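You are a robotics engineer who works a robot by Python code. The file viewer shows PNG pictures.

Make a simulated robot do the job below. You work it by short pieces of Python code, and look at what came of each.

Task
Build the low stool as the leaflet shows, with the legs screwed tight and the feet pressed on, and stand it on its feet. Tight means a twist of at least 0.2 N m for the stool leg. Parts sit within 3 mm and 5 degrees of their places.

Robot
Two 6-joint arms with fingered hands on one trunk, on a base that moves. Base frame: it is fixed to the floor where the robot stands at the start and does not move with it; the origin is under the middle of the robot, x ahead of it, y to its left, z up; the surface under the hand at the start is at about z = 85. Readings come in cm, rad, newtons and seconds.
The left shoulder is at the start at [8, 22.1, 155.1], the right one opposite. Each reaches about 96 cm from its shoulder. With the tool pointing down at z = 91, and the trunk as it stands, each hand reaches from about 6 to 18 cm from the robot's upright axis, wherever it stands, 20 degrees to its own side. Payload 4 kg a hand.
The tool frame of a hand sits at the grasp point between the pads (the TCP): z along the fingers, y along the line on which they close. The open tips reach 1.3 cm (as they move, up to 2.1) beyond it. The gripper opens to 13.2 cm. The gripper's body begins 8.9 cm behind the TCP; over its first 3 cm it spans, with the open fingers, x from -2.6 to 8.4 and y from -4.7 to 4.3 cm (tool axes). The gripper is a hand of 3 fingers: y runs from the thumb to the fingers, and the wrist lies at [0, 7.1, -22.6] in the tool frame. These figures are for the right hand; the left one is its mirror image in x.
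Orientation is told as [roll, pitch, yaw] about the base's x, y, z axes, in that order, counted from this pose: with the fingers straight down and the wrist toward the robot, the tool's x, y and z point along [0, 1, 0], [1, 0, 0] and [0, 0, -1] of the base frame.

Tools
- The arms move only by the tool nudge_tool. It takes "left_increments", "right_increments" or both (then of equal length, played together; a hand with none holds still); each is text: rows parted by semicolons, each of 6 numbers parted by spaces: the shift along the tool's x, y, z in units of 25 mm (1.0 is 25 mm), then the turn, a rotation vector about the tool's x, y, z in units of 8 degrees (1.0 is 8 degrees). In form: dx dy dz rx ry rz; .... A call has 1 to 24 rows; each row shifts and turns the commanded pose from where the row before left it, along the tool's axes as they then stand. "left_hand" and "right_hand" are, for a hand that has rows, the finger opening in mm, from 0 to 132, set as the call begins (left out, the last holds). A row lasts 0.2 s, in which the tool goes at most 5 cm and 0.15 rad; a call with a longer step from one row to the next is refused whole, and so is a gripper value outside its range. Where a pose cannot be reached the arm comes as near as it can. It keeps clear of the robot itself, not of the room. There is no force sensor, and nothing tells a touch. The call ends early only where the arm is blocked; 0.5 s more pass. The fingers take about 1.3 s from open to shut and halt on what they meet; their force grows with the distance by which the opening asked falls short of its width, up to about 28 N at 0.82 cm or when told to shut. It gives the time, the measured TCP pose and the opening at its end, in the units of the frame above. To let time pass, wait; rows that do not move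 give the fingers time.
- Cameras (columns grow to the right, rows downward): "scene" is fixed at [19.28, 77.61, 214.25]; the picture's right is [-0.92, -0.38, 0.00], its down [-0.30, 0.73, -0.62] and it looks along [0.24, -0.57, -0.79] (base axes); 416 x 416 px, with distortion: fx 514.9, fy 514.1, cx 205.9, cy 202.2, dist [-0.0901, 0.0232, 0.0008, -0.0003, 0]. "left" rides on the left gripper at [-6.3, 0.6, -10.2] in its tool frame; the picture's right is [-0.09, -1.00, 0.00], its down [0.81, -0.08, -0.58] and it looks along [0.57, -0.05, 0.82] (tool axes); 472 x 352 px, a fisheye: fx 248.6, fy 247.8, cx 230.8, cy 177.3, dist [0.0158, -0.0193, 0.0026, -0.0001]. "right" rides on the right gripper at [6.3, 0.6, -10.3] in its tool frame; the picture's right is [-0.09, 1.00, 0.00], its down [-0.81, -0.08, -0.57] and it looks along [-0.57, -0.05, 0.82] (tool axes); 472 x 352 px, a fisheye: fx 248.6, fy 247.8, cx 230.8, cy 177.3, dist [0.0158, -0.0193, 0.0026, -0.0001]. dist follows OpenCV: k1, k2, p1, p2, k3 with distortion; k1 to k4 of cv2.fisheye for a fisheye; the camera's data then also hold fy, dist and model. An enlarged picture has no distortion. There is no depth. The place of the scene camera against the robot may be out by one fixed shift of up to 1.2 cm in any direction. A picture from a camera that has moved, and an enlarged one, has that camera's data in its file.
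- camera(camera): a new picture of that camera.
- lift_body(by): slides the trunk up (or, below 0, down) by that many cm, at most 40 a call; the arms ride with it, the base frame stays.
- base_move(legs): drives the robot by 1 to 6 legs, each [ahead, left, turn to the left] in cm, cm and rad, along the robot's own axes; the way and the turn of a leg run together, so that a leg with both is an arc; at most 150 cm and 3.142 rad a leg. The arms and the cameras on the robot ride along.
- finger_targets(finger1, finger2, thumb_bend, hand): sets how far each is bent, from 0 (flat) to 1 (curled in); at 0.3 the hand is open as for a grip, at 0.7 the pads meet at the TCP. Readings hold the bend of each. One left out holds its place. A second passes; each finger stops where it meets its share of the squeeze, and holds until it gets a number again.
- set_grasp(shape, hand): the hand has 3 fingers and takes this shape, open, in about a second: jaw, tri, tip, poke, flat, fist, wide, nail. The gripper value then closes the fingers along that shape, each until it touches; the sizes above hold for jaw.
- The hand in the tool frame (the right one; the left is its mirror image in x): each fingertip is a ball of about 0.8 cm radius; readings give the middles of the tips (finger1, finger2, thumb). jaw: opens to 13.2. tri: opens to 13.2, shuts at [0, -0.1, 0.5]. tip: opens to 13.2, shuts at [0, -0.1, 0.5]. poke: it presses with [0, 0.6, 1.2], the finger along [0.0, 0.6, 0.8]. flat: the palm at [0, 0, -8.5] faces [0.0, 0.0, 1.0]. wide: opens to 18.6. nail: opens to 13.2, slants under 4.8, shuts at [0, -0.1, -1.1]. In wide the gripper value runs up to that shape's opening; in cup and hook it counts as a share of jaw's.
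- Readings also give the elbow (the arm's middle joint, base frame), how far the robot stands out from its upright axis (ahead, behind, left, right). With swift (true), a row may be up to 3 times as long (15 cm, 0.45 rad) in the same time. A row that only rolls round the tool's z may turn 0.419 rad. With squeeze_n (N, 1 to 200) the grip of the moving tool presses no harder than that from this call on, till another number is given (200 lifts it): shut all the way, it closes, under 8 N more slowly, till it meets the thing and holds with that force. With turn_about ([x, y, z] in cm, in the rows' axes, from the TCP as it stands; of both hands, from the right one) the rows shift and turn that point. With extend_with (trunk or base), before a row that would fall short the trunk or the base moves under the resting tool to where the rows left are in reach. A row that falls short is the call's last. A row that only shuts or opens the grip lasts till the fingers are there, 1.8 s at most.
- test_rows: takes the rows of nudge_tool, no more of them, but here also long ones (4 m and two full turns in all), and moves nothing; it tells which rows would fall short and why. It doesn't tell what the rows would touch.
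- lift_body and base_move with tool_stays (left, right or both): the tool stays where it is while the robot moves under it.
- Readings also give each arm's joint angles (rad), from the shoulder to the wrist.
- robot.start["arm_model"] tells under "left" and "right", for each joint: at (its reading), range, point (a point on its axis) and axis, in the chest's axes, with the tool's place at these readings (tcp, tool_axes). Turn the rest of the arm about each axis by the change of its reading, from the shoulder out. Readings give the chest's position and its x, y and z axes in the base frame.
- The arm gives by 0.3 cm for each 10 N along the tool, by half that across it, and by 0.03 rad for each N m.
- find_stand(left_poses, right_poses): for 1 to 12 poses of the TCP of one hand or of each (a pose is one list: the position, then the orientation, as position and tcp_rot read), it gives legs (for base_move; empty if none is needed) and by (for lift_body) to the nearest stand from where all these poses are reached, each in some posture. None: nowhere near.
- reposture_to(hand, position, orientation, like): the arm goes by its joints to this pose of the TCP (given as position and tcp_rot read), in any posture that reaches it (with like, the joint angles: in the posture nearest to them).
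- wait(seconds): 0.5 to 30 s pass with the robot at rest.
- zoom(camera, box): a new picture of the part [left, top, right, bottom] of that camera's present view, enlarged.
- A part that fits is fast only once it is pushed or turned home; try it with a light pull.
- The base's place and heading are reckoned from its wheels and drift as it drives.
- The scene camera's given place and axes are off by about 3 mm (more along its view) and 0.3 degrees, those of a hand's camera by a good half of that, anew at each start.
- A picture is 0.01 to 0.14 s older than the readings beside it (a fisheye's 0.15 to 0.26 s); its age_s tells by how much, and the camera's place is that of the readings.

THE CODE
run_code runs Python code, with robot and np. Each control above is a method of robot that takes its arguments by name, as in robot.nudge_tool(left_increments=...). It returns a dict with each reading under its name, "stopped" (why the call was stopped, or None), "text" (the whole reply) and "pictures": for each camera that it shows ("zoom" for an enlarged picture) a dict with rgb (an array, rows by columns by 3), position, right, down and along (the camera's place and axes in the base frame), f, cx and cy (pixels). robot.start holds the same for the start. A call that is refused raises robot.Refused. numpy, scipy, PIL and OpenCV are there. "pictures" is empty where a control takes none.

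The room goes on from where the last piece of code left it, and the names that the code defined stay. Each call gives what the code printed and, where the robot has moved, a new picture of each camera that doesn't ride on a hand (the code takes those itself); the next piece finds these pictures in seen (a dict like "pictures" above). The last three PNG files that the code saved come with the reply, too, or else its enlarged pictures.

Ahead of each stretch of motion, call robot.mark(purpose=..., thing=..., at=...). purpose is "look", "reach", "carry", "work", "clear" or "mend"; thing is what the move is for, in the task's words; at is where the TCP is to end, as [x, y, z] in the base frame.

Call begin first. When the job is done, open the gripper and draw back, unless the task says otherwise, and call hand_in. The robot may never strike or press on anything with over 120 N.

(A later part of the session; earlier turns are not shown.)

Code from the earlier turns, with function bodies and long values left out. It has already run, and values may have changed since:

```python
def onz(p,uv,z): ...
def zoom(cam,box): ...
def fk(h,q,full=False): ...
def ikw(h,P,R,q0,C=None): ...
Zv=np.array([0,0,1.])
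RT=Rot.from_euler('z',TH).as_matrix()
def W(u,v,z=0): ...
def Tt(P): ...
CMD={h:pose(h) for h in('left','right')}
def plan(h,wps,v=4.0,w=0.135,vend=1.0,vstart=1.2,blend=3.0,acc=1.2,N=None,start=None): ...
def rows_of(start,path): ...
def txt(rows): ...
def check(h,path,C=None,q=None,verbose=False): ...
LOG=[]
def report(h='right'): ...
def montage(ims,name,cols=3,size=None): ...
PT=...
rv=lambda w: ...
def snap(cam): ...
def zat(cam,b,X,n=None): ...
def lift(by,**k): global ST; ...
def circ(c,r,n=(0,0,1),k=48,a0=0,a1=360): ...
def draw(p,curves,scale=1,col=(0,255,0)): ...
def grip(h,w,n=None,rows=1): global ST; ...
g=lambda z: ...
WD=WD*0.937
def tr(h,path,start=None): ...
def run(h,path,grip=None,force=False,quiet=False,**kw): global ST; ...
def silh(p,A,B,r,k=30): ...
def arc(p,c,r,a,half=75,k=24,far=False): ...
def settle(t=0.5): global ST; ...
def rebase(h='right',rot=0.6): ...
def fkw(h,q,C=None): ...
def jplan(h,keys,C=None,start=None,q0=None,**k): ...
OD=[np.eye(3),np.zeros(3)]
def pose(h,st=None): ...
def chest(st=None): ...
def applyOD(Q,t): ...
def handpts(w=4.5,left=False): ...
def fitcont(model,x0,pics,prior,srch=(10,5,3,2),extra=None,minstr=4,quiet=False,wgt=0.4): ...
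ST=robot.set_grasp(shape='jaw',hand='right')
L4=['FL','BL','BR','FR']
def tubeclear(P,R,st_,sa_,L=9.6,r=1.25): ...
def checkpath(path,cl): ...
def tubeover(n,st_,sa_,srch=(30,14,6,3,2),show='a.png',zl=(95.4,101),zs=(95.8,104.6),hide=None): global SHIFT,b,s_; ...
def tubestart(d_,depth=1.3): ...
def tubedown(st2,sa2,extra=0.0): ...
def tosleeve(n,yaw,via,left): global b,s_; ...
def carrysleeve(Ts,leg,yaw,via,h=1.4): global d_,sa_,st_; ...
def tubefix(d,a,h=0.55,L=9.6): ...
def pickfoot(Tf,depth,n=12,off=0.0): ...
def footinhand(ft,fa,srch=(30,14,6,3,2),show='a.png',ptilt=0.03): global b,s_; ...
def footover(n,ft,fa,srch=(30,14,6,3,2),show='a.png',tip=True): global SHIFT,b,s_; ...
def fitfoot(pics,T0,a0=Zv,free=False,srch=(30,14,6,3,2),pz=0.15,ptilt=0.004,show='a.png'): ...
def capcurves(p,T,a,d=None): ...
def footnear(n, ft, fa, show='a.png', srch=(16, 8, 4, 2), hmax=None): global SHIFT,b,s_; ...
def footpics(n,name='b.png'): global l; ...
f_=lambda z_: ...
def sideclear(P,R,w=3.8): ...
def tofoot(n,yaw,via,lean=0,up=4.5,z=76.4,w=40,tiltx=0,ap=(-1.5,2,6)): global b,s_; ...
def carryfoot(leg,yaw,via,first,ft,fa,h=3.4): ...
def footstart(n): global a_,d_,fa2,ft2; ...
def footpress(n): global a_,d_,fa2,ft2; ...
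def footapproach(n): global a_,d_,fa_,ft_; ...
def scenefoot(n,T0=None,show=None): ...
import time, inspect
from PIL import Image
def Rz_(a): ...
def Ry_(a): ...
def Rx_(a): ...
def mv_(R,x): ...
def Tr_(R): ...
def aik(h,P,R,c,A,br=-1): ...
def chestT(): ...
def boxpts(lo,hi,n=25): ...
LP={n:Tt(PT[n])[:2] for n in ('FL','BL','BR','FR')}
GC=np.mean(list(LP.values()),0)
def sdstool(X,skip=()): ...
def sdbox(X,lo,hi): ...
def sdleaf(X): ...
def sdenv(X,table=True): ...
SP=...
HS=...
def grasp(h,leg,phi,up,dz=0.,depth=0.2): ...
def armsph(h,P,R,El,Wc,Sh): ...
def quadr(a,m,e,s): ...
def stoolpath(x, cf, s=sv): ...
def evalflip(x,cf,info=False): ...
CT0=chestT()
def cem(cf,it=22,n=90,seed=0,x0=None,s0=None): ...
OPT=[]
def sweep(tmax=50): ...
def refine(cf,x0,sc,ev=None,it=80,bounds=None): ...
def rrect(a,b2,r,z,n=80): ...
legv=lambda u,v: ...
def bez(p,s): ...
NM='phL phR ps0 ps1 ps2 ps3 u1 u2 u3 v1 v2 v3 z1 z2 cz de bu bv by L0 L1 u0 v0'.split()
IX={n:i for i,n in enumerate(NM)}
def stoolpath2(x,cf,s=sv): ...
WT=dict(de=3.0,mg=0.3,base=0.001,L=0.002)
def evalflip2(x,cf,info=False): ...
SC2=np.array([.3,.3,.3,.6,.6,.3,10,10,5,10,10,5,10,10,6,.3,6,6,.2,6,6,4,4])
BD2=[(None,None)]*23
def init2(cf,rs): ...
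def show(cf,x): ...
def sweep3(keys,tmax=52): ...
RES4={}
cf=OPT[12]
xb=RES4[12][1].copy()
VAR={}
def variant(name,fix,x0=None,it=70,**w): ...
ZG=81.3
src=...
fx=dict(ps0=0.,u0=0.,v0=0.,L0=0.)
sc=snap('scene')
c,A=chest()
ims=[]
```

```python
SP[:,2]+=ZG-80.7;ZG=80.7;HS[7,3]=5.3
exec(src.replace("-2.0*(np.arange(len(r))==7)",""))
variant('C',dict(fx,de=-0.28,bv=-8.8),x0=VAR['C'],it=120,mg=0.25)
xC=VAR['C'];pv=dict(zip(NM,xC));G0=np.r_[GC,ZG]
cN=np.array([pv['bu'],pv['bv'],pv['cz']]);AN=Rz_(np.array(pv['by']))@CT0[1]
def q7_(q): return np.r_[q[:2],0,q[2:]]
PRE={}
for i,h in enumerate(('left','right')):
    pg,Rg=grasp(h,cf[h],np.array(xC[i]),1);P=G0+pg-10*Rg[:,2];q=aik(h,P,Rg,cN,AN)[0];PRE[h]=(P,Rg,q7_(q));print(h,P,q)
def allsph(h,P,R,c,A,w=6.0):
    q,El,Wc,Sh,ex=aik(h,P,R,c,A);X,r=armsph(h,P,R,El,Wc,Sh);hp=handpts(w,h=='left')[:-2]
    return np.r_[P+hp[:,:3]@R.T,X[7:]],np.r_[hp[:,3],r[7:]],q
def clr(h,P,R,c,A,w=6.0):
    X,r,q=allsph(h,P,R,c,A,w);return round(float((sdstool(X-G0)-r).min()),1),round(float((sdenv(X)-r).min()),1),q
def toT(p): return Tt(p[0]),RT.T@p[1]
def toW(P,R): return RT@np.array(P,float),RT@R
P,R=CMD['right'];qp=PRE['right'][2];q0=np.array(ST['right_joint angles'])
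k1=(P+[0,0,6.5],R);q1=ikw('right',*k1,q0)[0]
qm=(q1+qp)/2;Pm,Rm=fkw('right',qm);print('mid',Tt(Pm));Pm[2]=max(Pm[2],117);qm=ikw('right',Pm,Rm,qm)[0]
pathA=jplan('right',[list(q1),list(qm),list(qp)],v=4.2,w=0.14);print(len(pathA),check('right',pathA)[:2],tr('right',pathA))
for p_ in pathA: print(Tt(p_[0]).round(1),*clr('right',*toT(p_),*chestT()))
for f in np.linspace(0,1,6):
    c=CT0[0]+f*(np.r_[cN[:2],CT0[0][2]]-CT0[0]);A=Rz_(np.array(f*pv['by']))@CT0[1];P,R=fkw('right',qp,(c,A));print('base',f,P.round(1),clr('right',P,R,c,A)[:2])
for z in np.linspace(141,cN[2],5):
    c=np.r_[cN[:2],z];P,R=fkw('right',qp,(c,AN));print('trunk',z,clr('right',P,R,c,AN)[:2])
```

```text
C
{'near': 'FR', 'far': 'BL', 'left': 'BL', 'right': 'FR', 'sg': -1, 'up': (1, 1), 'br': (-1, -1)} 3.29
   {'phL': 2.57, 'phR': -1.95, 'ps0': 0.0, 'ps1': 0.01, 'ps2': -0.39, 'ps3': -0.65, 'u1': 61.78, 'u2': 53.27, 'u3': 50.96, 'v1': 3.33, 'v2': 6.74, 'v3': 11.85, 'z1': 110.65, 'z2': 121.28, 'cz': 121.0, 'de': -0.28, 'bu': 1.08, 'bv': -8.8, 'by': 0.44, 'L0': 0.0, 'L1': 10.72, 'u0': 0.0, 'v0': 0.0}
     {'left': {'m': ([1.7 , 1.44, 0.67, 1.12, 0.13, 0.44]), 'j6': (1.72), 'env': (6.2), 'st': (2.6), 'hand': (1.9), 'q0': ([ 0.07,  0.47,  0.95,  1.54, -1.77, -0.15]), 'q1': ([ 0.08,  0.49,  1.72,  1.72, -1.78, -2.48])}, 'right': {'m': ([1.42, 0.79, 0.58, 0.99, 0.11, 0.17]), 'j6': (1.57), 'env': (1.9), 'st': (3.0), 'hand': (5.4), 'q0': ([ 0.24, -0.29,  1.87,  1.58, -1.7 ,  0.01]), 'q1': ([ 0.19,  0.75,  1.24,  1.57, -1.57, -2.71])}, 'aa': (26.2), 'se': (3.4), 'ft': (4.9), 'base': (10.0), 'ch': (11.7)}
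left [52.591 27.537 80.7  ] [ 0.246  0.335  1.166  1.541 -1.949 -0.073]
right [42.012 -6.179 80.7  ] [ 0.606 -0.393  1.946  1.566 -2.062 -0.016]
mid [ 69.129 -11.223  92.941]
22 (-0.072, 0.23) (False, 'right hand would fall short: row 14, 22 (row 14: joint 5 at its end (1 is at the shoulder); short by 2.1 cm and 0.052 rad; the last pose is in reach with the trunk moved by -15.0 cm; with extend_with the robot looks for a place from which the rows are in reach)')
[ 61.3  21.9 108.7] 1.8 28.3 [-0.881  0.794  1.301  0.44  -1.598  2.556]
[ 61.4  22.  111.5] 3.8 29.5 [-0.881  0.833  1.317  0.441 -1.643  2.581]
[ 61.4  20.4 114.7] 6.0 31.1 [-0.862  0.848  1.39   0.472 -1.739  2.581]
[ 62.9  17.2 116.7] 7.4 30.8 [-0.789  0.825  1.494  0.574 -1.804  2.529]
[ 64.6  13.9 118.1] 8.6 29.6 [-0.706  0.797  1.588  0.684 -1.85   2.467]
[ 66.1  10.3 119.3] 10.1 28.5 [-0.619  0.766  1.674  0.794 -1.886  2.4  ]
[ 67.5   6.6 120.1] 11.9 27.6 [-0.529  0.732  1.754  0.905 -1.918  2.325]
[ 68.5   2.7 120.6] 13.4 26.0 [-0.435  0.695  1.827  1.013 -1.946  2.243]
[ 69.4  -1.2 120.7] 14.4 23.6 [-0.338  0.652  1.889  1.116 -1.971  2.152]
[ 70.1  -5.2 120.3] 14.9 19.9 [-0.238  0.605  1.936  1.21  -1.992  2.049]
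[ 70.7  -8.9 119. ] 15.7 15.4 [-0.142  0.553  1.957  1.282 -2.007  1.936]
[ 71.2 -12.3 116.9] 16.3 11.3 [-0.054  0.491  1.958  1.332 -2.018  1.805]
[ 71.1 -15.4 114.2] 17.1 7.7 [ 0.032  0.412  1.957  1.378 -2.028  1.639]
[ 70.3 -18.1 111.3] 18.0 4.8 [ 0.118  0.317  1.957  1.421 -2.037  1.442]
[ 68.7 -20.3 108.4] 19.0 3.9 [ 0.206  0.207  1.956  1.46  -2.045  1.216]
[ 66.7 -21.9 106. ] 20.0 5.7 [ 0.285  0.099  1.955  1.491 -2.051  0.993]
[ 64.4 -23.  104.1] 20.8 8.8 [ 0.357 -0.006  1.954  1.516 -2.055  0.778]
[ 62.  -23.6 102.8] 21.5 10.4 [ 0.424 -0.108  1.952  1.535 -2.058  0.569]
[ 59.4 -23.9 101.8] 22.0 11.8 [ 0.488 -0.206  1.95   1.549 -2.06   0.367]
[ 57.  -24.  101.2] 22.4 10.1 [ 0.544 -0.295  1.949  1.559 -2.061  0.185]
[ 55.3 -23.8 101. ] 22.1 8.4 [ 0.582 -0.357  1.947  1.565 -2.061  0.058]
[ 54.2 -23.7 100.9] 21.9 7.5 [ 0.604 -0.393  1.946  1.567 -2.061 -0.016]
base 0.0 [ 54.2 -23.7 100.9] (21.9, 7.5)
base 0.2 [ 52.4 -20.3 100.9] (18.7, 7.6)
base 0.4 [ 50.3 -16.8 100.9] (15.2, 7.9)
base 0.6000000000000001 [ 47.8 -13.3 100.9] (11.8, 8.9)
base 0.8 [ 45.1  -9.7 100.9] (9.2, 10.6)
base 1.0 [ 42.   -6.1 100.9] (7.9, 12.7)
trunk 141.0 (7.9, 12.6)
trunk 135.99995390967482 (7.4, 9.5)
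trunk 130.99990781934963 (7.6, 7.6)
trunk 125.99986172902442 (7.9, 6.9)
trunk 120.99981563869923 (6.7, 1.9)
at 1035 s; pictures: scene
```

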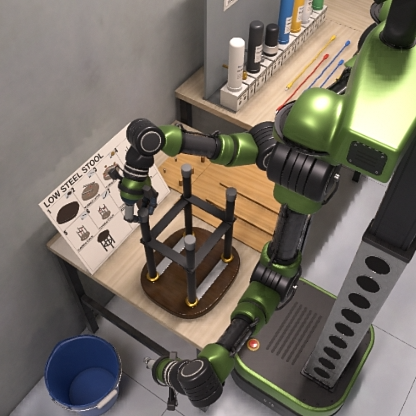

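```python
pg,Rg=grasp('right','FR',np.array(xC[1]-0.27),1);P=G0+pg-8.5*Rg[:,2];q=aik('right',P,Rg,cN,AN)[0];PRE['right']=(P,Rg,q7_(q));print(P,q)
qp=PRE['right'][2];P,R=CMD['right'];k1=(P+[0,0,5.5],R);q1=ikw('right',*k1,q0)[0]
qm=np.array([-0.2,0.5,0,1.95,1.05,-1.78,1.7]);print('mid',Tt(fkw('right',qm)[0]))
pathA=jplan('right',[list(q1),list(qm),list(qp)],v=4.2,w=0.14);print(len(pathA),check('right',pathA)[:2],tr('right',pathA))
for p_ in pathA: print(Tt(p_[0]).round(1),*clr('right',*toT(p_),*chestT()))
for f in np.linspace(0,1,6):
    c=CT0[0]+f*(np.r_[cN[:2],CT0[0][2]]-CT0[0]);A=Rz_(np.array(f*pv['by']))@CT0[1];P,R=fkw('right',qp,(c,A));print('base',f,P.round(1),clr('right',P,R,c,A)[:2])
for z in np.linspace(141,cN[2],5):
    c=np.r_[cN[:2],z];P,R=fkw('right',qp,(c,AN));print('trunk',z,clr('right',P,R,c,AN)[:2])
```

```text
[40.536 -3.629 80.7  ] [ 0.442 -0.609  2.07   1.567 -1.628 -0.107]
mid [ 76.279  -6.363 118.049]
20 (0.227, 0.22) (False, "right hand would fall short: row 18, 19, 20 (row 18: the arm would meet the robot's body; short by 2.2 cm and 0.07 rad; the last pose is in reach with the trunk moved by -65.0 cm; with extend_with the robot looks for a place from which the rows are in reach)")
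[ 61.3  21.8 108.8] 1.8 28.3 [-0.881  0.795  1.303  0.44  -1.602  2.558]
[ 61.3  21.8 111.7] 3.8 29.7 [-0.881  0.833  1.323  0.441 -1.656  2.582]
[ 62.8  19.9 114.4] 5.8 29.7 [-0.837  0.824  1.423  0.484 -1.708  2.539]
[ 65.4  17.  115.8] 7.6 28.3 [-0.764  0.795  1.514  0.552 -1.73   2.456]
[ 67.9  13.8 116.8] 8.8 27.0 [-0.686  0.763  1.596  0.622 -1.745  2.366]
[ 70.2  10.5 117.7] 10.3 25.9 [-0.605  0.727  1.673  0.695 -1.757  2.269]
[ 72.2   6.9 118.3] 12.1 25.0 [-0.52   0.688  1.747  0.77  -1.766  2.164]
[ 73.9   3.1 118.8] 14.2 24.4 [-0.431  0.643  1.818  0.849 -1.773  2.048]
[ 75.2  -0.8 119. ] 16.3 22.0 [-0.337  0.591  1.882  0.931 -1.778  1.917]
[ 76.1  -4.9 118.5] 16.9 19.2 [-0.238  0.528  1.936  1.017 -1.781  1.764]
[ 76.4  -8.6 116.9] 16.8 15.3 [-0.141  0.447  1.968  1.099 -1.78   1.587]
[ 75.7 -11.8 114.3] 16.3 11.6 [-0.052  0.344  1.993  1.173 -1.773  1.394]
[ 74.2 -14.5 111.5] 15.9 9.3 [ 0.03   0.227  2.014  1.24  -1.761  1.192]
[ 71.9 -16.6 108.8] 15.8 8.9 [ 0.106  0.1    2.031  1.303 -1.745  0.985]
[ 69.1 -18.3 106.3] 16.1 10.1 [ 0.179 -0.035  2.045  1.362 -1.726  0.771]
[ 65.7 -19.5 104.2] 16.8 11.3 [ 0.249 -0.176  2.056  1.417 -1.704  0.553]
[ 62.  -20.3 102.6] 17.6 13.5 [ 0.316 -0.32   2.064  1.47  -1.68   0.332]
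[ 58.3 -20.7 101.5] 18.3 10.7 [ 0.376 -0.457  2.068  1.518 -1.656  0.125]
[ 55.5 -20.8 101. ] 18.5 9.1 [ 0.418 -0.554  2.07   1.55  -1.638 -0.023]
[ 54.  -20.8 100.9] 18.1 8.4 [ 0.441 -0.609  2.07   1.568 -1.628 -0.107]
base 0.0 [ 54.  -20.8 100.9] (18.1, 8.4)
base 0.2 [ 51.9 -17.4 100.9] (14.8, 9.2)
base 0.4 [ 49.5 -14.  100.9] (11.6, 10.4)
base 0.6000000000000001 [ 46.8 -10.5 100.9] (8.4, 11.8)
base 0.8 [ 43.8  -7.1 100.9] (6.3, 13.6)
base 1.0 [ 40.5  -3.6 100.9] (6.6, 15.6)
trunk 141.0 (6.6, 15.5)
trunk 135.99995390967482 (6.1, 12.9)
trunk 130.99990781934963 (6.3, 11.4)
trunk 125.99986172902442 (6.6, 6.9)
trunk 120.99981563869923 (6.4, 1.9)
at 1035 s; pictures: scene
```

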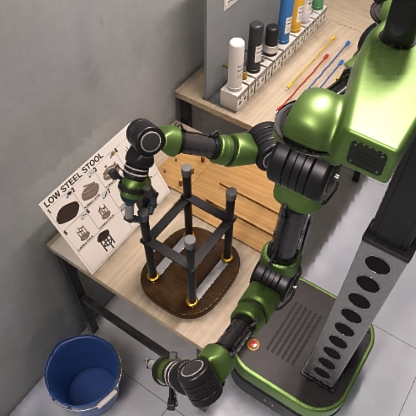

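```python
src2=src.replace("-2.0*(np.arange(len(r))==7)","").replace("        X,r=armsph(h,P,R,El,Wc,Sh);S[h]=(X,r)","        X,r=armsph(h,P,R,El,Wc,Sh);S[h]=(X,r);ec=sdbox(mv_(Tr_(A0),El-c),[-25,-10,-200],[-6,10,50]);cost=cost+0.1*(hg(13.5-ec)**2).sum(1);inf['ec'+h]=ec.min().round(1)")
exec(src2)
variant('C',dict(fx,de=-0.28),x0=VAR['C'],it=120,mg=0.25)
xC=VAR['C'];pv=dict(zip(NM,xC));cN=np.array([pv['bu'],pv['bv'],pv['cz']]);AN=Rz_(np.array(pv['by']))@CT0[1]
def flipq(x,s):
    G,Rs,cz=stoolpath2(x[None],cf,s);p=dict(zip(NM,x));A=Rz_(np.array(p['by']))@CT0[1];c=np.c_[p['bu']+0*cz[0],p['bv']+0*cz[0],cz[0]];o={}
    for i,h in enumerate(('left','right')):
        pg,Rg=grasp(h,cf[h],np.array(x[i]),1);R=Rs[0]@Rg;P=G[0]+Rs[0]@pg;P[0]-=6*R[0,:,2];P[-1]-=6*R[-1,:,2];o[h]=[q7_(q) for q in aik(h,P,R,c,A)[0]]
    return o
QF=flipq(xC,np.linspace(0,1,12))
ql=np.array(ST['left_joint angles'])
keysR=[q1,(q1+qm)/2,qm,qm*2/3+QF['right'][0]/3,qm/3+QF['right'][0]*2/3]+QF['right']
keysL=[ql+(QF['left'][0]-ql)*f for f in np.linspace(0,1,6)[1:]]+QF['left']
for h,ks in(('right',keysR),('left',keysL)): print(h,tr(h,[fkw(h,q) for q in ks]))
for dphi in (0,-0.06,-0.12):
  for back in (6,7,8):
    pg,Rg=grasp('right','FR',np.array(xC[1]+dphi),1);P=G0+pg-back*Rg[:,2];q,El=aik('right',P,Rg,cN,AN)[:2]
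    print(dphi,back,q.round(2),sdbox(AN.T@(El-cN),[-25,-10,-200],[-6,10,50]).round(1),clr('right',P+[0,0,13],Rg,cN+[0,0,13],AN)[0])
```

```text
C
{'near': 'FR', 'far': 'BL', 'left': 'BL', 'right': 'FR', 'sg': -1, 'up': (1, 1), 'br': (-1, -1)} 3.37
   {'phL': 2.57, 'phR': -1.88, 'ps0': 0.0, 'ps1': -0.02, 'ps2': -0.36, 'ps3': -0.65, 'u1': 61.43, 'u2': 49.73, 'u3': 50.95, 'v1': 5.14, 'v2': 2.56, 'v3': 11.83, 'z1': 108.99, 'z2': 119.21, 'cz': 120.66, 'de': -0.28, 'bu': -1.2, 'bv': -10.58, 'by': 0.43, 'L0': 0.0, 'L1': 11.92, 'u0': 0.0, 'v0': 0.0}
     {'ecleft': (37.3), 'left': {'m': ([1.68, 1.45, 0.55, 1.13, 0.13, 0.42]), 'j6': (1.74), 'env': (6.2), 'st': (2.8), 'hand': (1.9), 'q0': ([ 0.09,  0.58,  0.79,  1.53, -1.78, -0.21]), 'q1': ([ 0.1 ,  0.57,  1.64,  1.73, -1.78, -2.49])}, 'ecright': (13.3), 'right': {'m': ([1.49, 0.91, 0.67, 1.06, 0.1 , 0.17]), 'j6': (1.5), 'env': (1.9), 'st': (3.1), 'hand': (5.4), 'q0': ([ 0.2 , -0.17,  1.78,  1.58, -1.73,  0.04]), 'q1': ([ 0.17,  0.81,  1.18,  1.54, -1.5 , -2.72])}, 'aa': (26.2), 'se': (3.4), 'ft': (4.9), 'base': (9.4), 'ch': (12.8)}
right (True, 'every row is in reach')
left (False, 'left hand would fall short: row 5, 6, 7, 8, 9, 10, 11, 12, 13, 14, 15, 16, 17, 18, 19, 20, 21 (row 5: the arm would meet the other arm; short by 10.7 cm and 0.349 rad; the last pose is in reach with the trunk moved by -40.0 cm; with extend_with the robot looks for a place from which the rows are in reach)')
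0 6 [ 0.37 -0.24  1.84  1.58 -1.91  0.03] 13.3 3.7
0 7 [ 0.41 -0.25  1.85  1.59 -1.94  0.03] 12.9 4.6
0 8 [ 0.44 -0.26  1.85  1.59 -1.98  0.03] 12.6 5.5
-0.06 6 [ 0.36 -0.29  1.88  1.58 -1.84  0.02] 11.8 3.8
-0.06 7 [ 0.4  -0.3   1.89  1.58 -1.88  0.02] 11.4 4.7
-0.06 8 [ 0.43 -0.31  1.9   1.58 -1.91  0.02] 10.9 5.6
-0.12 6 [ 0.35 -0.33  1.91  1.58 -1.77  0.01] 10.5 3.8
-0.12 7 [ 0.38 -0.35  1.92  1.58 -1.8   0.01] 10.0 4.7
-0.12 8 [ 0.42 -0.36  1.93  1.58 -1.84  0.01] 9.4 5.6
at 1035 s; pictures: scene
```

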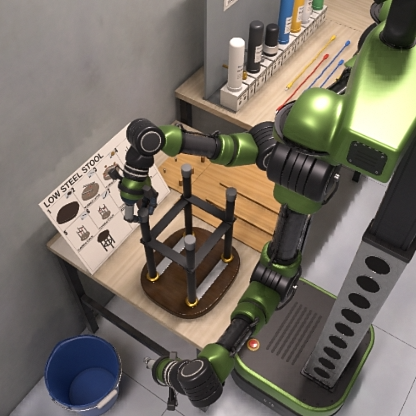

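```python
def tr2(pl,pr):
    n=len(pl)
    if n>24:
        idx=np.unique(np.round(np.linspace(0,n-1,24)).astype(int));pl=[pl[i] for i in idx];pr=[pr[i] for i in idx]
    t=robot.test_rows(left_increments=txt(rows_of(CMD['left'],pl)),right_increments=txt(rows_of(CMD['right'],pr)))['text']
    return t.split('clock')[0]
keysL=[ql,ql]+[ql+(QF['left'][0]-ql)*f for f in (0.25,0.5,0.75)]+QF['left']
print(tr2([fkw('left',q) for q in keysL],[fkw('right',q) for q in keysR]))
pg,Rg=grasp('right','FR',np.array(xC[1]-0.06),1);P=G0+pg-7.5*Rg[:,2];q=aik('right',P,Rg,cN,AN)[0];PRE['right']=(P,Rg,q7_(q));qp=PRE['right'][2]
qm=np.array([-0.2,0.45,0,2.0,1.05,-1.8,1.7])
pathA=jplan('right',[list(q1),list(qm),list(qp)],v=4.2,w=0.14);print(len(pathA),check('right',pathA)[:2],tr('right',pathA))
print([(Tt(p_[0]).round(0).tolist(),*clr('right',*toT(p_),*chestT())[:2]) for p_ in pathA])
for f in np.linspace(0,1,6):
    c=CT0[0]+f*(np.r_[cN[:2],CT0[0][2]]-CT0[0]);A=Rz_(np.array(f*pv['by']))@CT0[1];P,R=fkw('right',qp,(c,A));print('base',f,P.round(1),clr('right',P,R,c,A)[:2])
```

```text
every row is in reach
left fingertips at the last pose, as now bent (base frame): [[63.7, -6.1, 127.5], [63.7, -6.1, 129.9], [70.8, -19.2, 128.8]]
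right fingertips at the last pose, as now bent (base frame): [[75.6, -40.9, 127.5], [75.6, -40.9, 129.9], [79.0, -40.3, 128.7]]
20 (0.115, 0.23) (True, 'every row is in reach')
[([61.0, 22.0, 109.0], 1.7, 28.3), ([61.0, 22.0, 111.0], 3.6, 29.6), ([62.0, 20.0, 114.0], 5.7, 30.0), ([65.0, 17.0, 116.0], 7.3, 28.8), ([67.0, 14.0, 117.0], 8.4, 27.7), ([69.0, 11.0, 118.0], 9.9, 26.8), ([71.0, 7.0, 119.0], 11.6, 26.1), ([72.0, 4.0, 119.0], 13.7, 24.6), ([73.0, -0.0, 119.0], 15.1, 21.8), ([74.0, -4.0, 118.0], 15.2, 19.1), ([74.0, -8.0, 116.0], 14.9, 16.7), ([74.0, -11.0, 114.0], 14.5, 13.5), ([73.0, -13.0, 111.0], 14.5, 10.3), ([72.0, -16.0, 108.0], 14.9, 8.2), ([69.0, -17.0, 106.0], 15.8, 8.0), ([67.0, -19.0, 104.0], 16.8, 9.6), ([64.0, -20.0, 103.0], 17.4, 10.7), ([62.0, -20.0, 102.0], 18.1, 11.4), ([60.0, -21.0, 101.0], 18.6, 9.1), ([59.0, -21.0, 101.0], 19.0, 7.9)]
base 0.0 [ 59.  -21.  101.2] (19.0, 7.9)
base 0.2 [ 56.5 -17.6 101.2] (16.5, 8.2)
base 0.4 [ 53.6 -14.2 101.2] (13.3, 9.1)
base 0.6000000000000001 [ 50.4 -10.8 101.2] (9.4, 10.4)
base 0.8 [ 46.9  -7.3 101.2] (6.4, 12.3)
base 1.0 [ 43.   -3.9 101.2] (5.7, 14.6)
at 1035 s; pictures: scene
```

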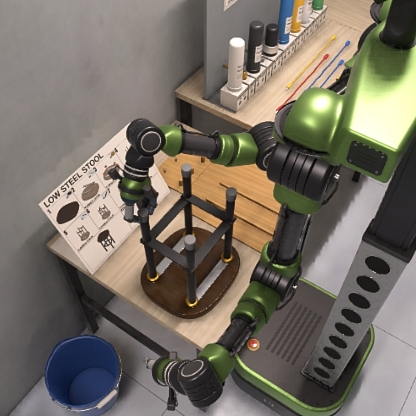

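```python
robot.mark(purpose='clear',thing='foot',at=[round(float(v),1) for v in (np.array(ST['right_position'])+[0,0,5.5])])
grip('right',60)
robot.mark(purpose='reach',thing='stool (front right leg), to turn it over',at=[round(float(v),1) for v in OD[0].T@(pathA[-1][0]-OD[1])])
run('right',pathA);print(ST['right_joint angles'],qp.round(2))
sc=snap('scene');montage([zat('scene',sc,W(53.5,12.6,90),170),snap('right')['rgb']],'a.png',2,600)
```

```text
right t=1036.3 tab [ 61.559  21.969 106.86 ] yaw_t -87.9 err [ 0.298  0.223 -0.12 ] [-0.004 -0.002  0.001] w 5.99 chest z 141.21 stopped: None
[[1.21, 3.67, 0.47], [-1.14, 3.9, 0.49], [-0.04, -3.92, 0.4]] [0.52, 0.52, 0.52]
right t=1041.6 tab [ 59.132 -20.843 101.23 ] yaw_t -45.5 err [0.082 0.146 0.033] [0.    0.001 0.002] w 6.02 chest z 141.24 stopped: None
[0.408, -0.314, 0.0, 1.899, 1.578, -1.887, 0.016] [ 0.42 -0.3   0.    1.89  1.58 -1.89  0.02]
at 1042 s; pictures: scene, a.png
```

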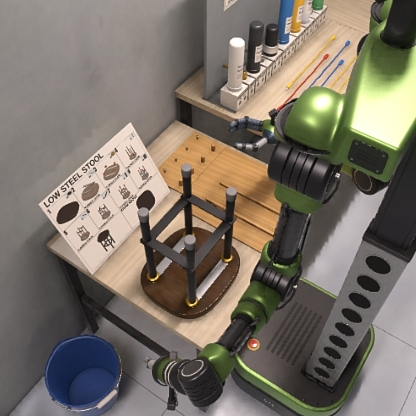

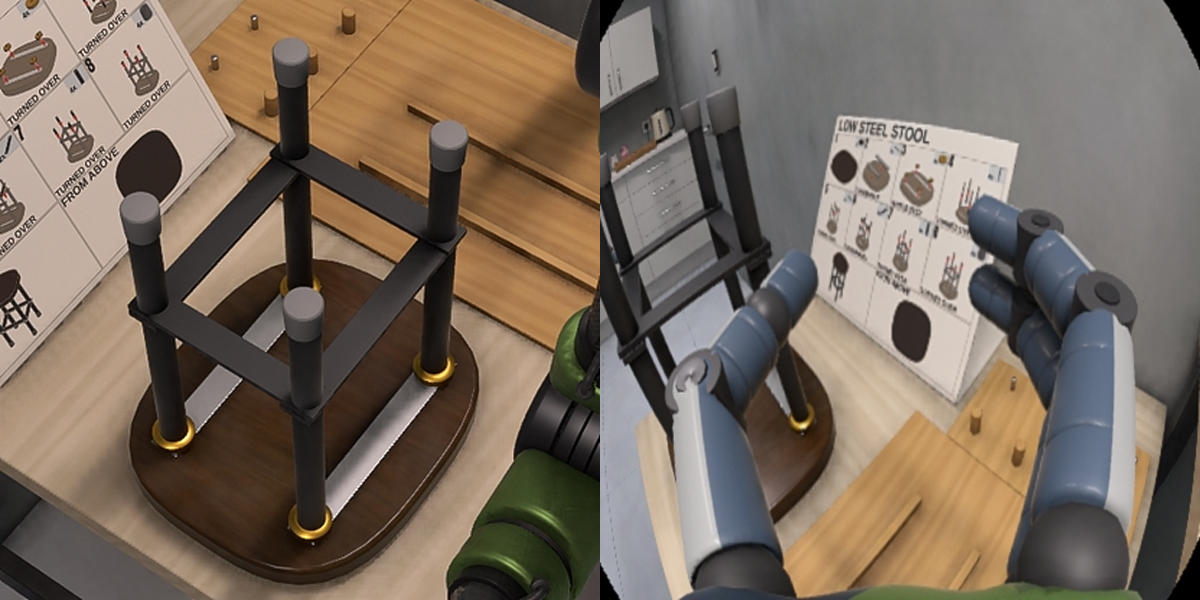

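```python
sc0=sc
def basemove(leg):
    global ST
    c0,A0=chest();rel={h:(A0.T@(CMD[h][0]-c0),A0.T@CMD[h][1]) for h in CMD}
    ST=robot.base_move(legs=[leg]);c1,A1=chest()
    for h in CMD: CMD[h]=(c1+A1@rel[h][0],A1@rel[h][1])
    report('right');report('left')
robot.mark(purpose='reach',thing='stool (front right leg), to turn it over',at=[round(float(v),1) for v in OD[0].T@(W(43,-3.9,101.2)-OD[1])])
basemove([-17.3,1.5,0.43]);print(chestT(),ST['text'])
settle();sc=snap('scene');rp=snap('right')
mods=lambda p:sum([silh(p,np.r_[PT[n][:2],75],np.r_[PT[n][:2],104],1.24,30)+[circ(np.r_[PT[n][:2],107.1],1.3,Zv,16)] for n in L4],[])
Image.fromarray(draw(rp,mods(rp),2)).save('a.png')
```

```text
right t=1043.4 tab [ 43.655  -3.647 101.19 ] yaw_t -20.8 err [-0.11   0.184  0.132] [ 0.003 -0.001 -0.001] w 6.02 chest z 141.2 stopped: None
left t=1043.4 tab [-6.674 45.558 90.44 ] yaw_t -127.3 err [-0.223 -0.116 -0.004] [-0.002 -0.001  0.002] w 13.17 chest z 141.2 stopped: None
(array([ -0.301, -11.004, 141.2  ]), array([[ 0.909, -0.417,  0.002],
       [ 0.417,  0.909,  0.002],
       [-0.003, -0.   ,  1.   ]])) clock: 1043.4
left_position: [3.41, 46.24, 90.44]
left_tcp_rot: [0.488, -0.004, -2.438]
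left_width: 13.17
left_shape: jaw
left_bend: [0.3, 0.3, 0.3]
left_fingertips: [[-1.16, 7.47, 0.44], [1.24, 7.43, 0.49], [0.04, -7.55, 0.33]]
left_joint angles: [1.599, 0.01, 0.0, 1.866, 0.859, -1.812, 2.457]
left_elbow: [-1.01, 16.55, 103.8]
right_position: [41.99, -12.63, 101.19]
right_tcp_rot: [1.573, 0.002, -0.579]
right_width: 6.02
right_shape: jaw
right_bend: [0.52, 0.52, 0.52]
right_fingertips: [[1.18, 3.79, 0.45], [-1.14, 3.9, 0.49], [-0.04, -3.92, 0.4]]
right_joint angles: [0.412, -0.314, 0.0, 1.901, 1.578, -1.89, 0.017]
right_elbow: [1.84, -28.85, 104.46]
trunk travel left (down, up): [-66.4, 17.6]
robot x, y, heading: [-2.74, -10.66, 0.214]
stands out: [47.4, 29.0, 66.2, 37.2]
chest position: [-2.52, -10.37, 141.2]
chest axes: [[0.9772, 0.2121, -0.0029], [-0.2121, 0.9773, -0.0004], [0.0027, 0.001, 1.0]]
at 1044 s; pictures: scene, a.png
```

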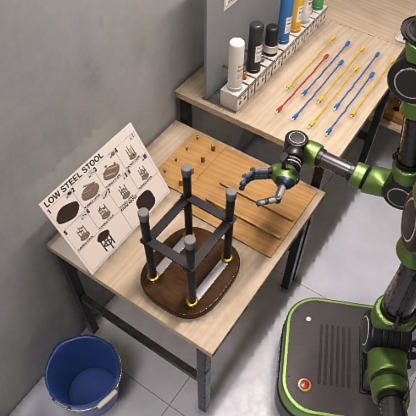

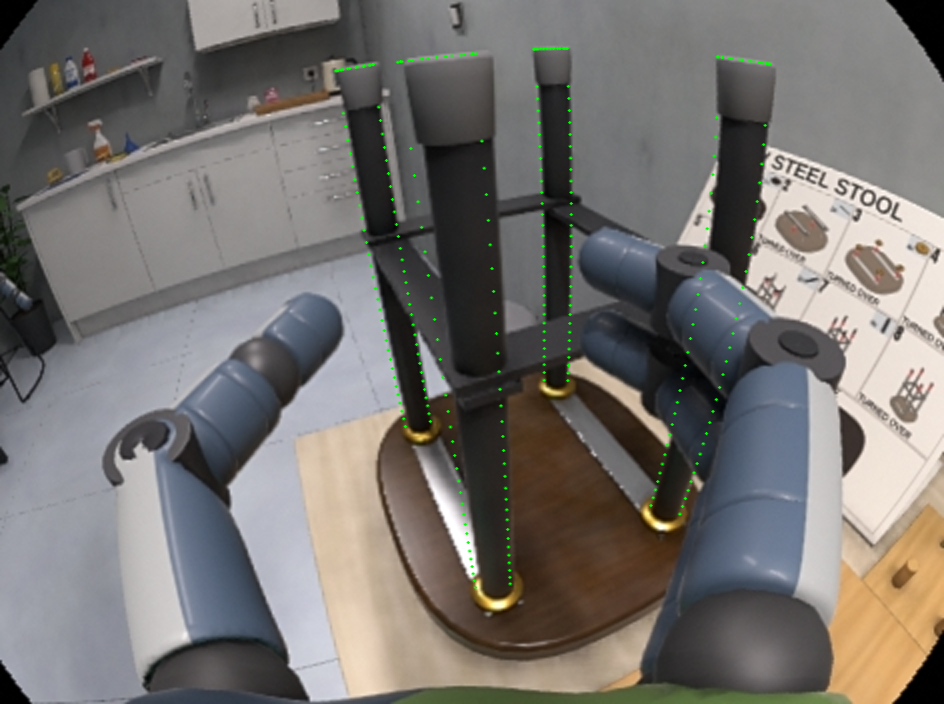

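```python
def stoolfit(cam,parts,x0=np.zeros(4),srch=(14,6,3,2),prior=(.5,.5,.01,.2),name='a.png',n=100):
    bp=snap(cam);c0=np.mean([PT[k] for k in L4],0);pics=[zat(cam,bp,np.r_[PT[nm][:2],(z0+z1)/2],n) for nm,z0,z1,wsh in parts]
    def T(x,X): return c0+(X-c0)@rv([0,0,x[2]]).T+[x[0],x[1],x[3]]
    def model(x,k):
        nm,z0,z1,wsh=parts[k];p=pics[k];S=lambda z:T(x,np.r_[PT[nm][:2],z]);cs=silh(p,S(z0),S(z1),1.24,40)
        if wsh: cs.append(arc(p,T(x,PT[nm])-[0,0,1.52]-Zv*WD[3],WD[2],Zv,60,12))
        return cs
    x=fitcont(model,x0,pics,np.array(prior),srch=srch,minstr=3);print(cam,'fit',x,'tab',Tt(np.r_[x[:2],0]))
    montage([draw(dict(p,rgb=g(p)),model(x,k)) for k,p in enumerate(pics)],name,size=380,cols=min(4,len(pics)))
    return x,c0
x,c0=stoolfit('right',[('FR',75.5,90,1),('FR',96,103,0),('BR',75.5,81,1),('BR',97,103.5,0),('BL',75.5,92,1),('BL',96,103.5,0),('FL',75.5,90,1),('FL',96,103.5,0)],x0=np.r_[W(0.3,-0.1,0)[:2],0,0])
```

```text
fit {0: (86, 1.5), 1: (80, 0.26), 2: (84, 0.53), 3: (78, 0.2), 4: (67, 1.05), 5: (80, 0.2), 6: (83, 0.54), 7: (80, 1.29)}
right fit [ 0.355 -0.074  0.009  0.114] tab [0.362 0.001 0.   ]
at 1044 s; pictures: a.png
```

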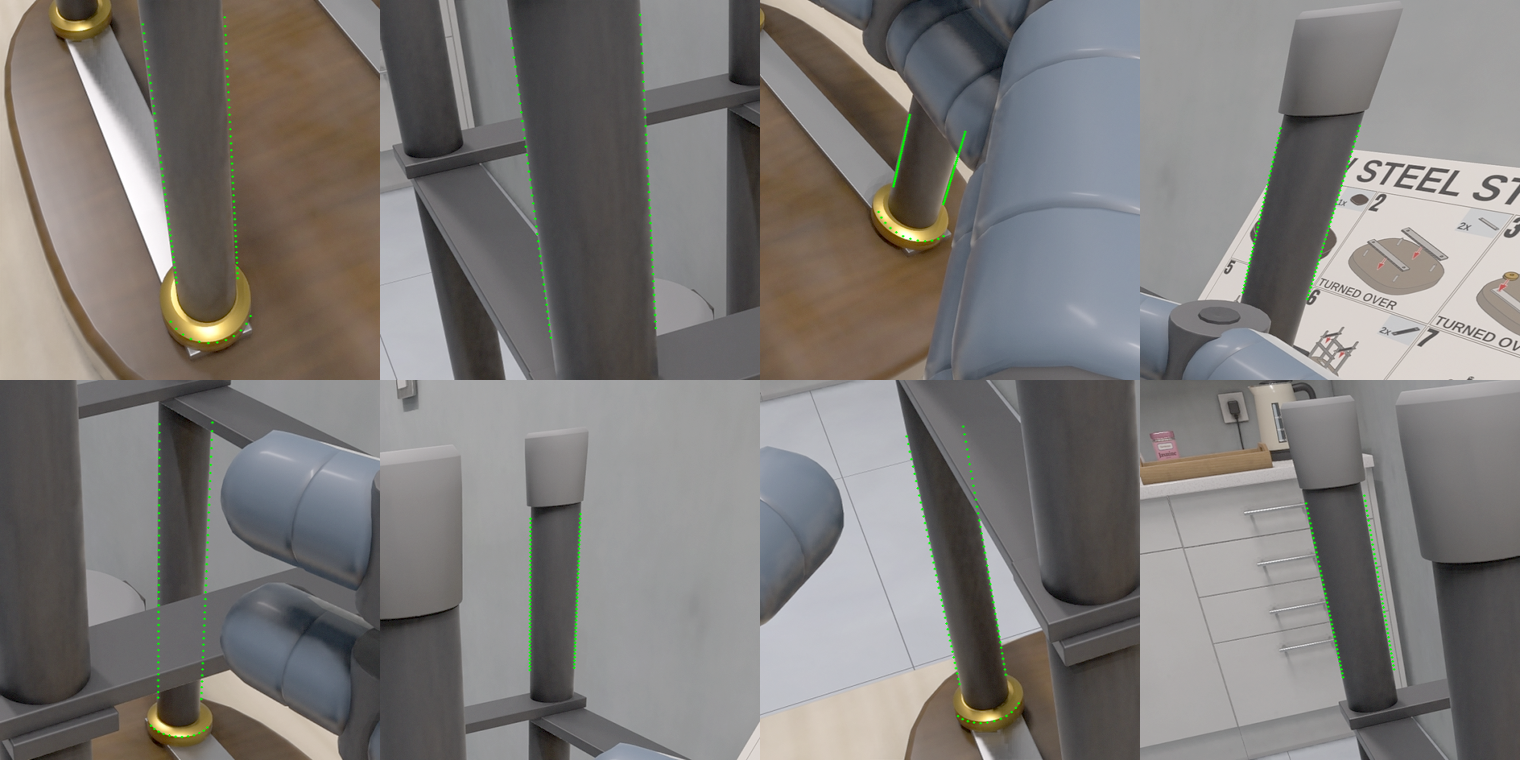

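```python
Q=rv([0,0,-x[2]]);applyOD(Q,c0-Q@(c0+[x[0],x[1],0]))
CT0=chestT();print(CT0);bu,bv=CT0[0][:2]
OBS=np.array([[200.,200.]]);WT['base']=0
x0=xC.copy();fx=dict(ps0=0.,u0=0.,v0=0.,L0=0.,bu=bu,bv=bv,by=0.)
variant('D',dict(fx,de=-0.28),x0=x0,it=150,mg=0.25)
xD=VAR['D'];pv=dict(zip(NM,xD));cN=np.r_[bu,bv,pv['cz']];AN=CT0[1]
for (u_,v_,ph) in [(53,33.5,2.75),(54,33,2.7),(55,33,2.65),(54,32,2.8)]:
    Rg=grasp('left','BL',np.array(ph),1)[1];P=np.array([u_,v_,ZG]);print(u_,v_,ph,[clr('left',P+[0,0,dz],Rg,cN+[0,0,dz],AN)[:2] for dz in(0,7,13,20)],aik('left',P,Rg,cN,AN)[0])
```

```text
(array([ -1.393, -10.541, 141.32 ]), array([[ 0.913, -0.409,  0.001],
       [ 0.409,  0.913,  0.001],
       [-0.001, -0.001,  1.   ]]))
D
{'near': 'FR', 'far': 'BL', 'left': 'BL', 'right': 'FR', 'sg': -1, 'up': (1, 1), 'br': (-1, -1)} 2.89
   {'phL': 2.57, 'phR': -1.89, 'ps0': 0.0, 'ps1': -0.02, 'ps2': -0.36, 'ps3': -0.65, 'u1': 61.3, 'u2': 49.53, 'u3': 50.92, 'v1': 4.97, 'v2': 2.72, 'v3': 11.82, 'z1': 109.19, 'z2': 119.23, 'cz': 120.63, 'de': -0.28, 'bu': -1.39, 'bv': -10.54, 'by': 0.0, 'L0': 0.0, 'L1': 11.99, 'u0': 0.0, 'v0': 0.0}
     {'ecleft': (37.5), 'left': {'m': ([1.68, 1.45, 0.54, 1.12, 0.13, 0.41]), 'j6': (1.74), 'env': (6.2), 'st': (2.9), 'hand': (1.9), 'q0': ([ 0.09,  0.59,  0.77,  1.53, -1.78, -0.21]), 'q1': ([ 0.1 ,  0.57,  1.63,  1.73, -1.78, -2.49])}, 'ecright': (13.3), 'right': {'m': ([1.49, 0.91, 0.67, 1.06, 0.1 , 0.17]), 'j6': (1.5), 'env': (1.9), 'st': (3.1), 'hand': (5.4), 'q0': ([ 0.2 , -0.17,  1.78,  1.58, -1.73,  0.04]), 'q1': ([ 0.17,  0.81,  1.18,  1.54, -1.5 , -2.72])}, 'aa': (26.2), 'se': (3.4), 'ft': (4.9), 'base': (254.5), 'ch': (12.8)}
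53 33.5 2.75 [(5.1, 9.0), (5.1, 15.6), (4.2, 21.3), (5.1, 27.9)] [ 0.33   0.424  1.04   1.542 -1.838 -0.108]
54 33 2.7 [(5.1, 9.0), (5.1, 15.6), (3.9, 21.4), (5.1, 28.0)] [ 0.313  0.481  0.949  1.527 -1.87  -0.145]
55 33 2.65 [(5.6, 9.3), (5.6, 15.8), (4.1, 21.5), (5.6, 28.2)] [ 0.302  0.56   0.817  1.503 -1.906 -0.203]
54 32 2.8 [(3.7, 8.3), (3.7, 14.8), (2.6, 20.5), (3.7, 27.3)] [ 0.292  0.375  1.115  1.556 -1.751 -0.08 ]
at 1044 s; pictures: none, as the robot has not moved
```

```python
Rg=grasp('left','BL',np.array(2.75),1)[1];P=np.array([53,33.5,ZG]);qw=q7_(aik('left',P,Rg,cN,AN)[0])
ql=np.array(ST['left_joint angles']);pathL=jplan('left',[list(qw)],v=4.4,w=0.14)
cl=[clr('left',*toT(p_),*chestT(),w=8)[:2] for p_ in pathL];print(len(pathL),check('left',pathL)[:2],tr('left',pathL),cl)
print([Tt(p_[0]).round(0).tolist() for p_ in pathL])
dzT=cN[2]-CT0[0][2];Pr,Rr=toT(pose('right'))
cr=[clr('right',Pr+[0,0,d],Rr,CT0[0]+[0,0,d],AN)[:2] for d in np.linspace(0,dzT,12)];print(dzT,cr)
def atb(P): return [round(float(v),1) for v in OD[0].T@(np.array(P)-OD[1])]
if min(c_[0] for c_ in cl)>3.5 and min(c_[1] for c_ in cl)>4 and min(c_[0] for c_ in cr)>3.5:
    robot.mark(purpose='reach',thing='stool (back left leg), to turn it over',at=atb(pathL[-1][0]))
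    run('left',pathL,grip=60);print(ST['left_joint angles'],qw.round(2));settle()
    lp=snap('left');Image.fromarray(draw(lp,mods(lp),2)).save('a.png')
```

```text
26 (0.169, 0.12) (True, 'every row is in reach') [(41.1, 42.1), (41.1, 42.1), (41.0, 42.2), (40.9, 41.2), (40.7, 39.9), (40.5, 38.6), (40.2, 37.2), (39.9, 35.9), (39.5, 34.5), (39.0, 33.2), (37.7, 32.0), (35.6, 30.8), (33.4, 29.7), (31.1, 28.8), (28.8, 28.0), (26.3, 27.5), (23.9, 27.2), (21.4, 27.0), (18.9, 26.8), (16.4, 26.9), (13.9, 27.1), (11.2, 27.6), (8.7, 28.3), (6.5, 29.1), (5.0, 28.8), (4.1, 28.5)]
[[-6.0, 47.0, 90.0], [-5.0, 47.0, 90.0], [-4.0, 48.0, 90.0], [-2.0, 49.0, 89.0], [-0.0, 50.0, 89.0], [2.0, 51.0, 89.0], [4.0, 52.0, 88.0], [6.0, 53.0, 88.0], [9.0, 54.0, 88.0], [11.0, 54.0, 88.0], [14.0, 55.0, 88.0], [17.0, 55.0, 88.0], [20.0, 54.0, 89.0], [23.0, 54.0, 89.0], [27.0, 53.0, 90.0], [30.0, 53.0, 91.0], [33.0, 51.0, 91.0], [36.0, 50.0, 92.0], [39.0, 48.0, 93.0], [42.0, 46.0, 94.0], [45.0, 44.0, 96.0], [47.0, 42.0, 97.0], [49.0, 39.0, 99.0], [51.0, 36.0, 100.0], [52.0, 35.0, 101.0], [53.0, 33.0, 101.0]]
-20.692645541315414 [(5.4, 14.7), (5.4, 13.5), (5.1, 12.5), (4.8, 11.6), (4.8, 10.8), (4.9, 10.3), (5.4, 9.9), (5.4, 9.1), (5.4, 7.2), (5.4, 5.3), (5.4, 3.4), (5.4, 1.5)]
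left t=1050.2 tab [ 52.813  33.205 101.6  ] yaw_t 67.6 err [-0.229 -0.258  0.195] [-0.    -0.003 -0.001] w 6.01 chest z 141.16 stopped: None
[0.335, 0.394, 0.0, 1.1, 1.55, -1.848, -0.084] [ 0.33  0.42  0.    1.04  1.54 -1.84 -0.11]
at 1051 s; pictures: scene, a.png
```

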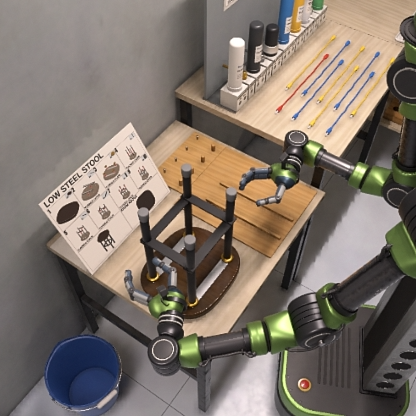

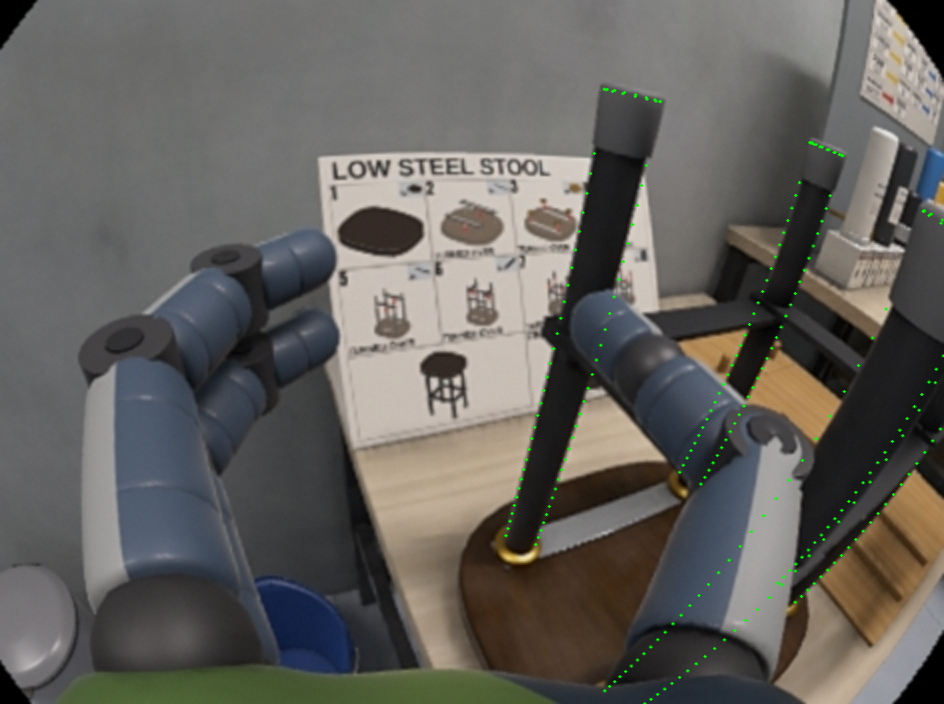

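```python
rebase('left');rebase('right')
robot.mark(purpose='reach',thing='stool (two diagonal legs), to turn it over',at=atb(CMD['right'][0]+[0,0,-20.5]))
lift(-20.5);settle();report('left');report('right')
lp=snap('left');rp=snap('right');Image.fromarray(np.vstack([draw(lp,mods(lp),2),draw(rp,mods(rp),2)])).save('a.png')
```

```text
right t=1053.5 tab [42.841 -3.627 80.79 ] yaw_t -21.3 err [-0.018 -0.014  0.22 ] [ 0.003 -0.002 -0.   ] w 6.02 chest z 120.76 stopped: None
left t=1054.0 tab [52.645 33.129 81.   ] yaw_t 67.4 err [-0.174 -0.098 -0.1  ] [ 0.001 -0.002 -0.001] w 6.01 chest z 120.8 stopped: None
right t=1054.0 tab [42.84  -3.719 80.78 ] yaw_t -21.3 err [-0.019 -0.106  0.21 ] [ 0.001 -0.001 -0.   ] w 6.02 chest z 120.8 stopped: None
at 1054 s; pictures: scene, a.png
```

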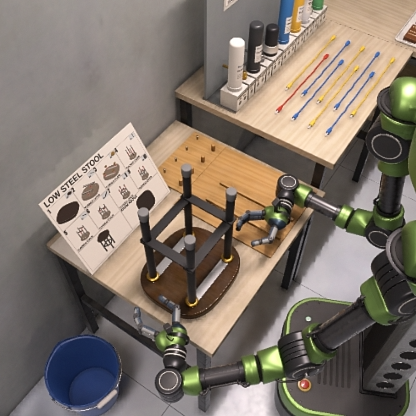

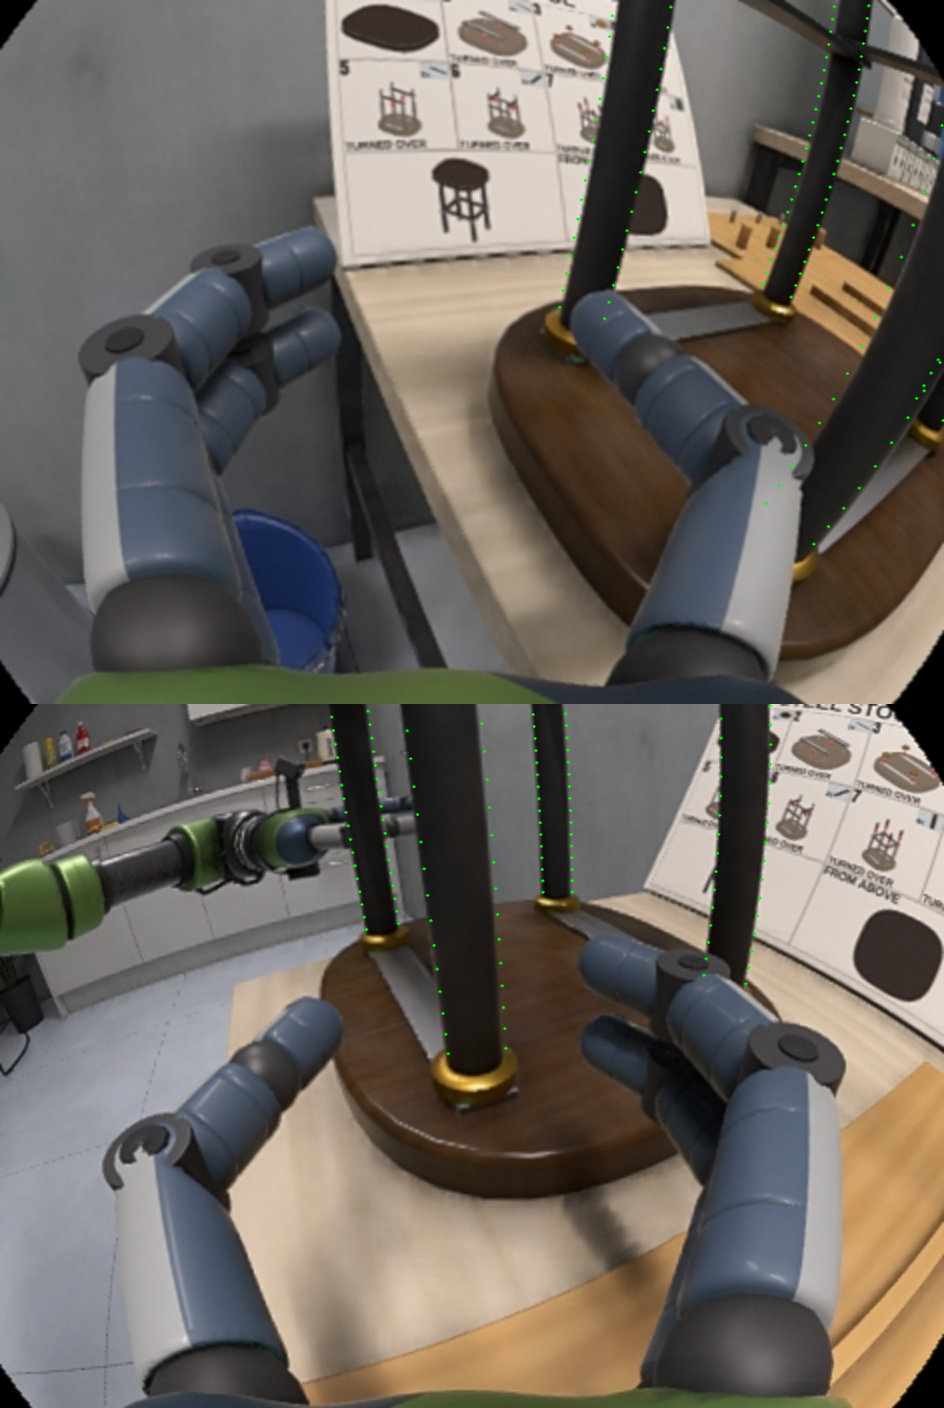

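```python
xr,c0=stoolfit('right',[('FR',75.5,85,1),('BL',75.5,90,1),('FL',75.5,88,1),('BR',80,88,0)],n=110,name='a.png',prior=(.4,.4,.008,.2))
xl,c0=stoolfit('left',[('BL',78,89,0),('BR',75.5,90,1),('FL',80,85,0)],n=110,name='b.png',prior=(.4,.4,.008,.2))
def legat(x,n): return Tt(c0+(PT[n]-c0)@rv([0,0,x[2]]).T+[x[0],x[1],0])[:2]
LG={'left':legat(xl,'BL'),'right':legat(xr,'FR')};print(LG,LP)
def run2(pl,pr,gl=None,gr=None,quiet=False,**kw):
    global ST
    assert len(pl)==len(pr)
    for h,p_ in(('left',pl),('right',pr)):
        m=check(h,p_)[0]
        if m<0.02: raise RuntimeError('margin %s %s'%(h,m))
    t=tr2(pl,pr)
    if 'every row is in reach' not in t: raise RuntimeError(t)
    for k in range(0,len(pl),24):
        a=dict(left_increments=txt(rows_of(CMD['left'],pl[k:k+24])),right_increments=txt(rows_of(CMD['right'],pr[k:k+24])))
        if k==0 and gl is not None:a['left_hand']=float(gl)
        if k==0 and gr is not None:a['right_hand']=float(gr)
        ST=robot.nudge_tool(**a,**kw);CMD['left']=pl[k:k+24][-1];CMD['right']=pr[k:k+24][-1];LOG.append(('both',dict(CMD),{k_:v_ for k_,v_ in ST.items() if k_!='pictures'}))
        if ST['stopped'] or 'out of reach' in ST['text']:
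            report('left');report('right');print(ST['text']);raise RuntimeError('stopped')
    if not quiet:report('left');report('right')
GP={}
for i,h in enumerate(('left','right')):
    Rg=grasp(h,cf[h],np.array(xD[i]),1)[1];GP[h]=(np.r_[LG[h],ZG]-0.3*Rg[:,2],Rg)
P,R=GP['left'];pl=plan('left',[toW(P-4.5*R[:,2],R),toW(P,R)],v=2.0,vend=0.5,vstart=0.8,acc=0.6,blend=2.5)
P,R=GP['right'];pr=plan('right',[toW(P-3.5*R[:,2],R),toW(P,R)],v=2.0,vend=0.5,vstart=0.8,acc=0.6,N=len(pl))
for h,p_ in(('left',pl),('right',pr)): print(h,check(h,p_)[:2],[clr(h,*toT(k),*chestT())[0] for k in p_])
print(tr2(pl,pr))
```

```text
fit {0: (73, 0.27), 1: (92, 0.72), 2: (91, 0.3), 3: (78, 0.23)}
right fit [-0.085 -0.01  -0.002  0.199] tab [-0.081 -0.028  0.   ]
fit {0: (78, 0.23), 1: (92, 0.27), 2: (67, 0.2)}
left fit [-0.257  0.037 -0.002 -0.058] tab [-0.259 -0.017  0.   ]
{'left': array([60.921, 21.962]), 'right': array([45.71 ,  3.277])} {'FL': array([46.108, 22.224]), 'BL': array([61.157, 21.999]), 'BR': array([60.82,  3.03]), 'FR': array([45.814,  3.286])}
left (0.156, 0.05) [4.1, 3.0, 2.0, 1.3, 1.4, 1.7, 1.5, 1.3, 1.2]
right (0.129, 0.03) [4.9, 4.3, 3.5, 2.7, 2.0, 1.6, 1.3, 1.3, 1.3]
every row is in reach
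left fingertips at the last pose, as now bent (base frame): [[67.5, 11.2, 82.0], [67.5, 11.2, 79.6], [62.0, 5.8, 80.8]]
right fingertips at the last pose, as now bent (base frame): [[49.3, -8.2, 82.0], [49.4, -8.3, 79.6], [42.6, -4.5, 80.8]]
at 1054 s; pictures: scene, a.png, b.png
```

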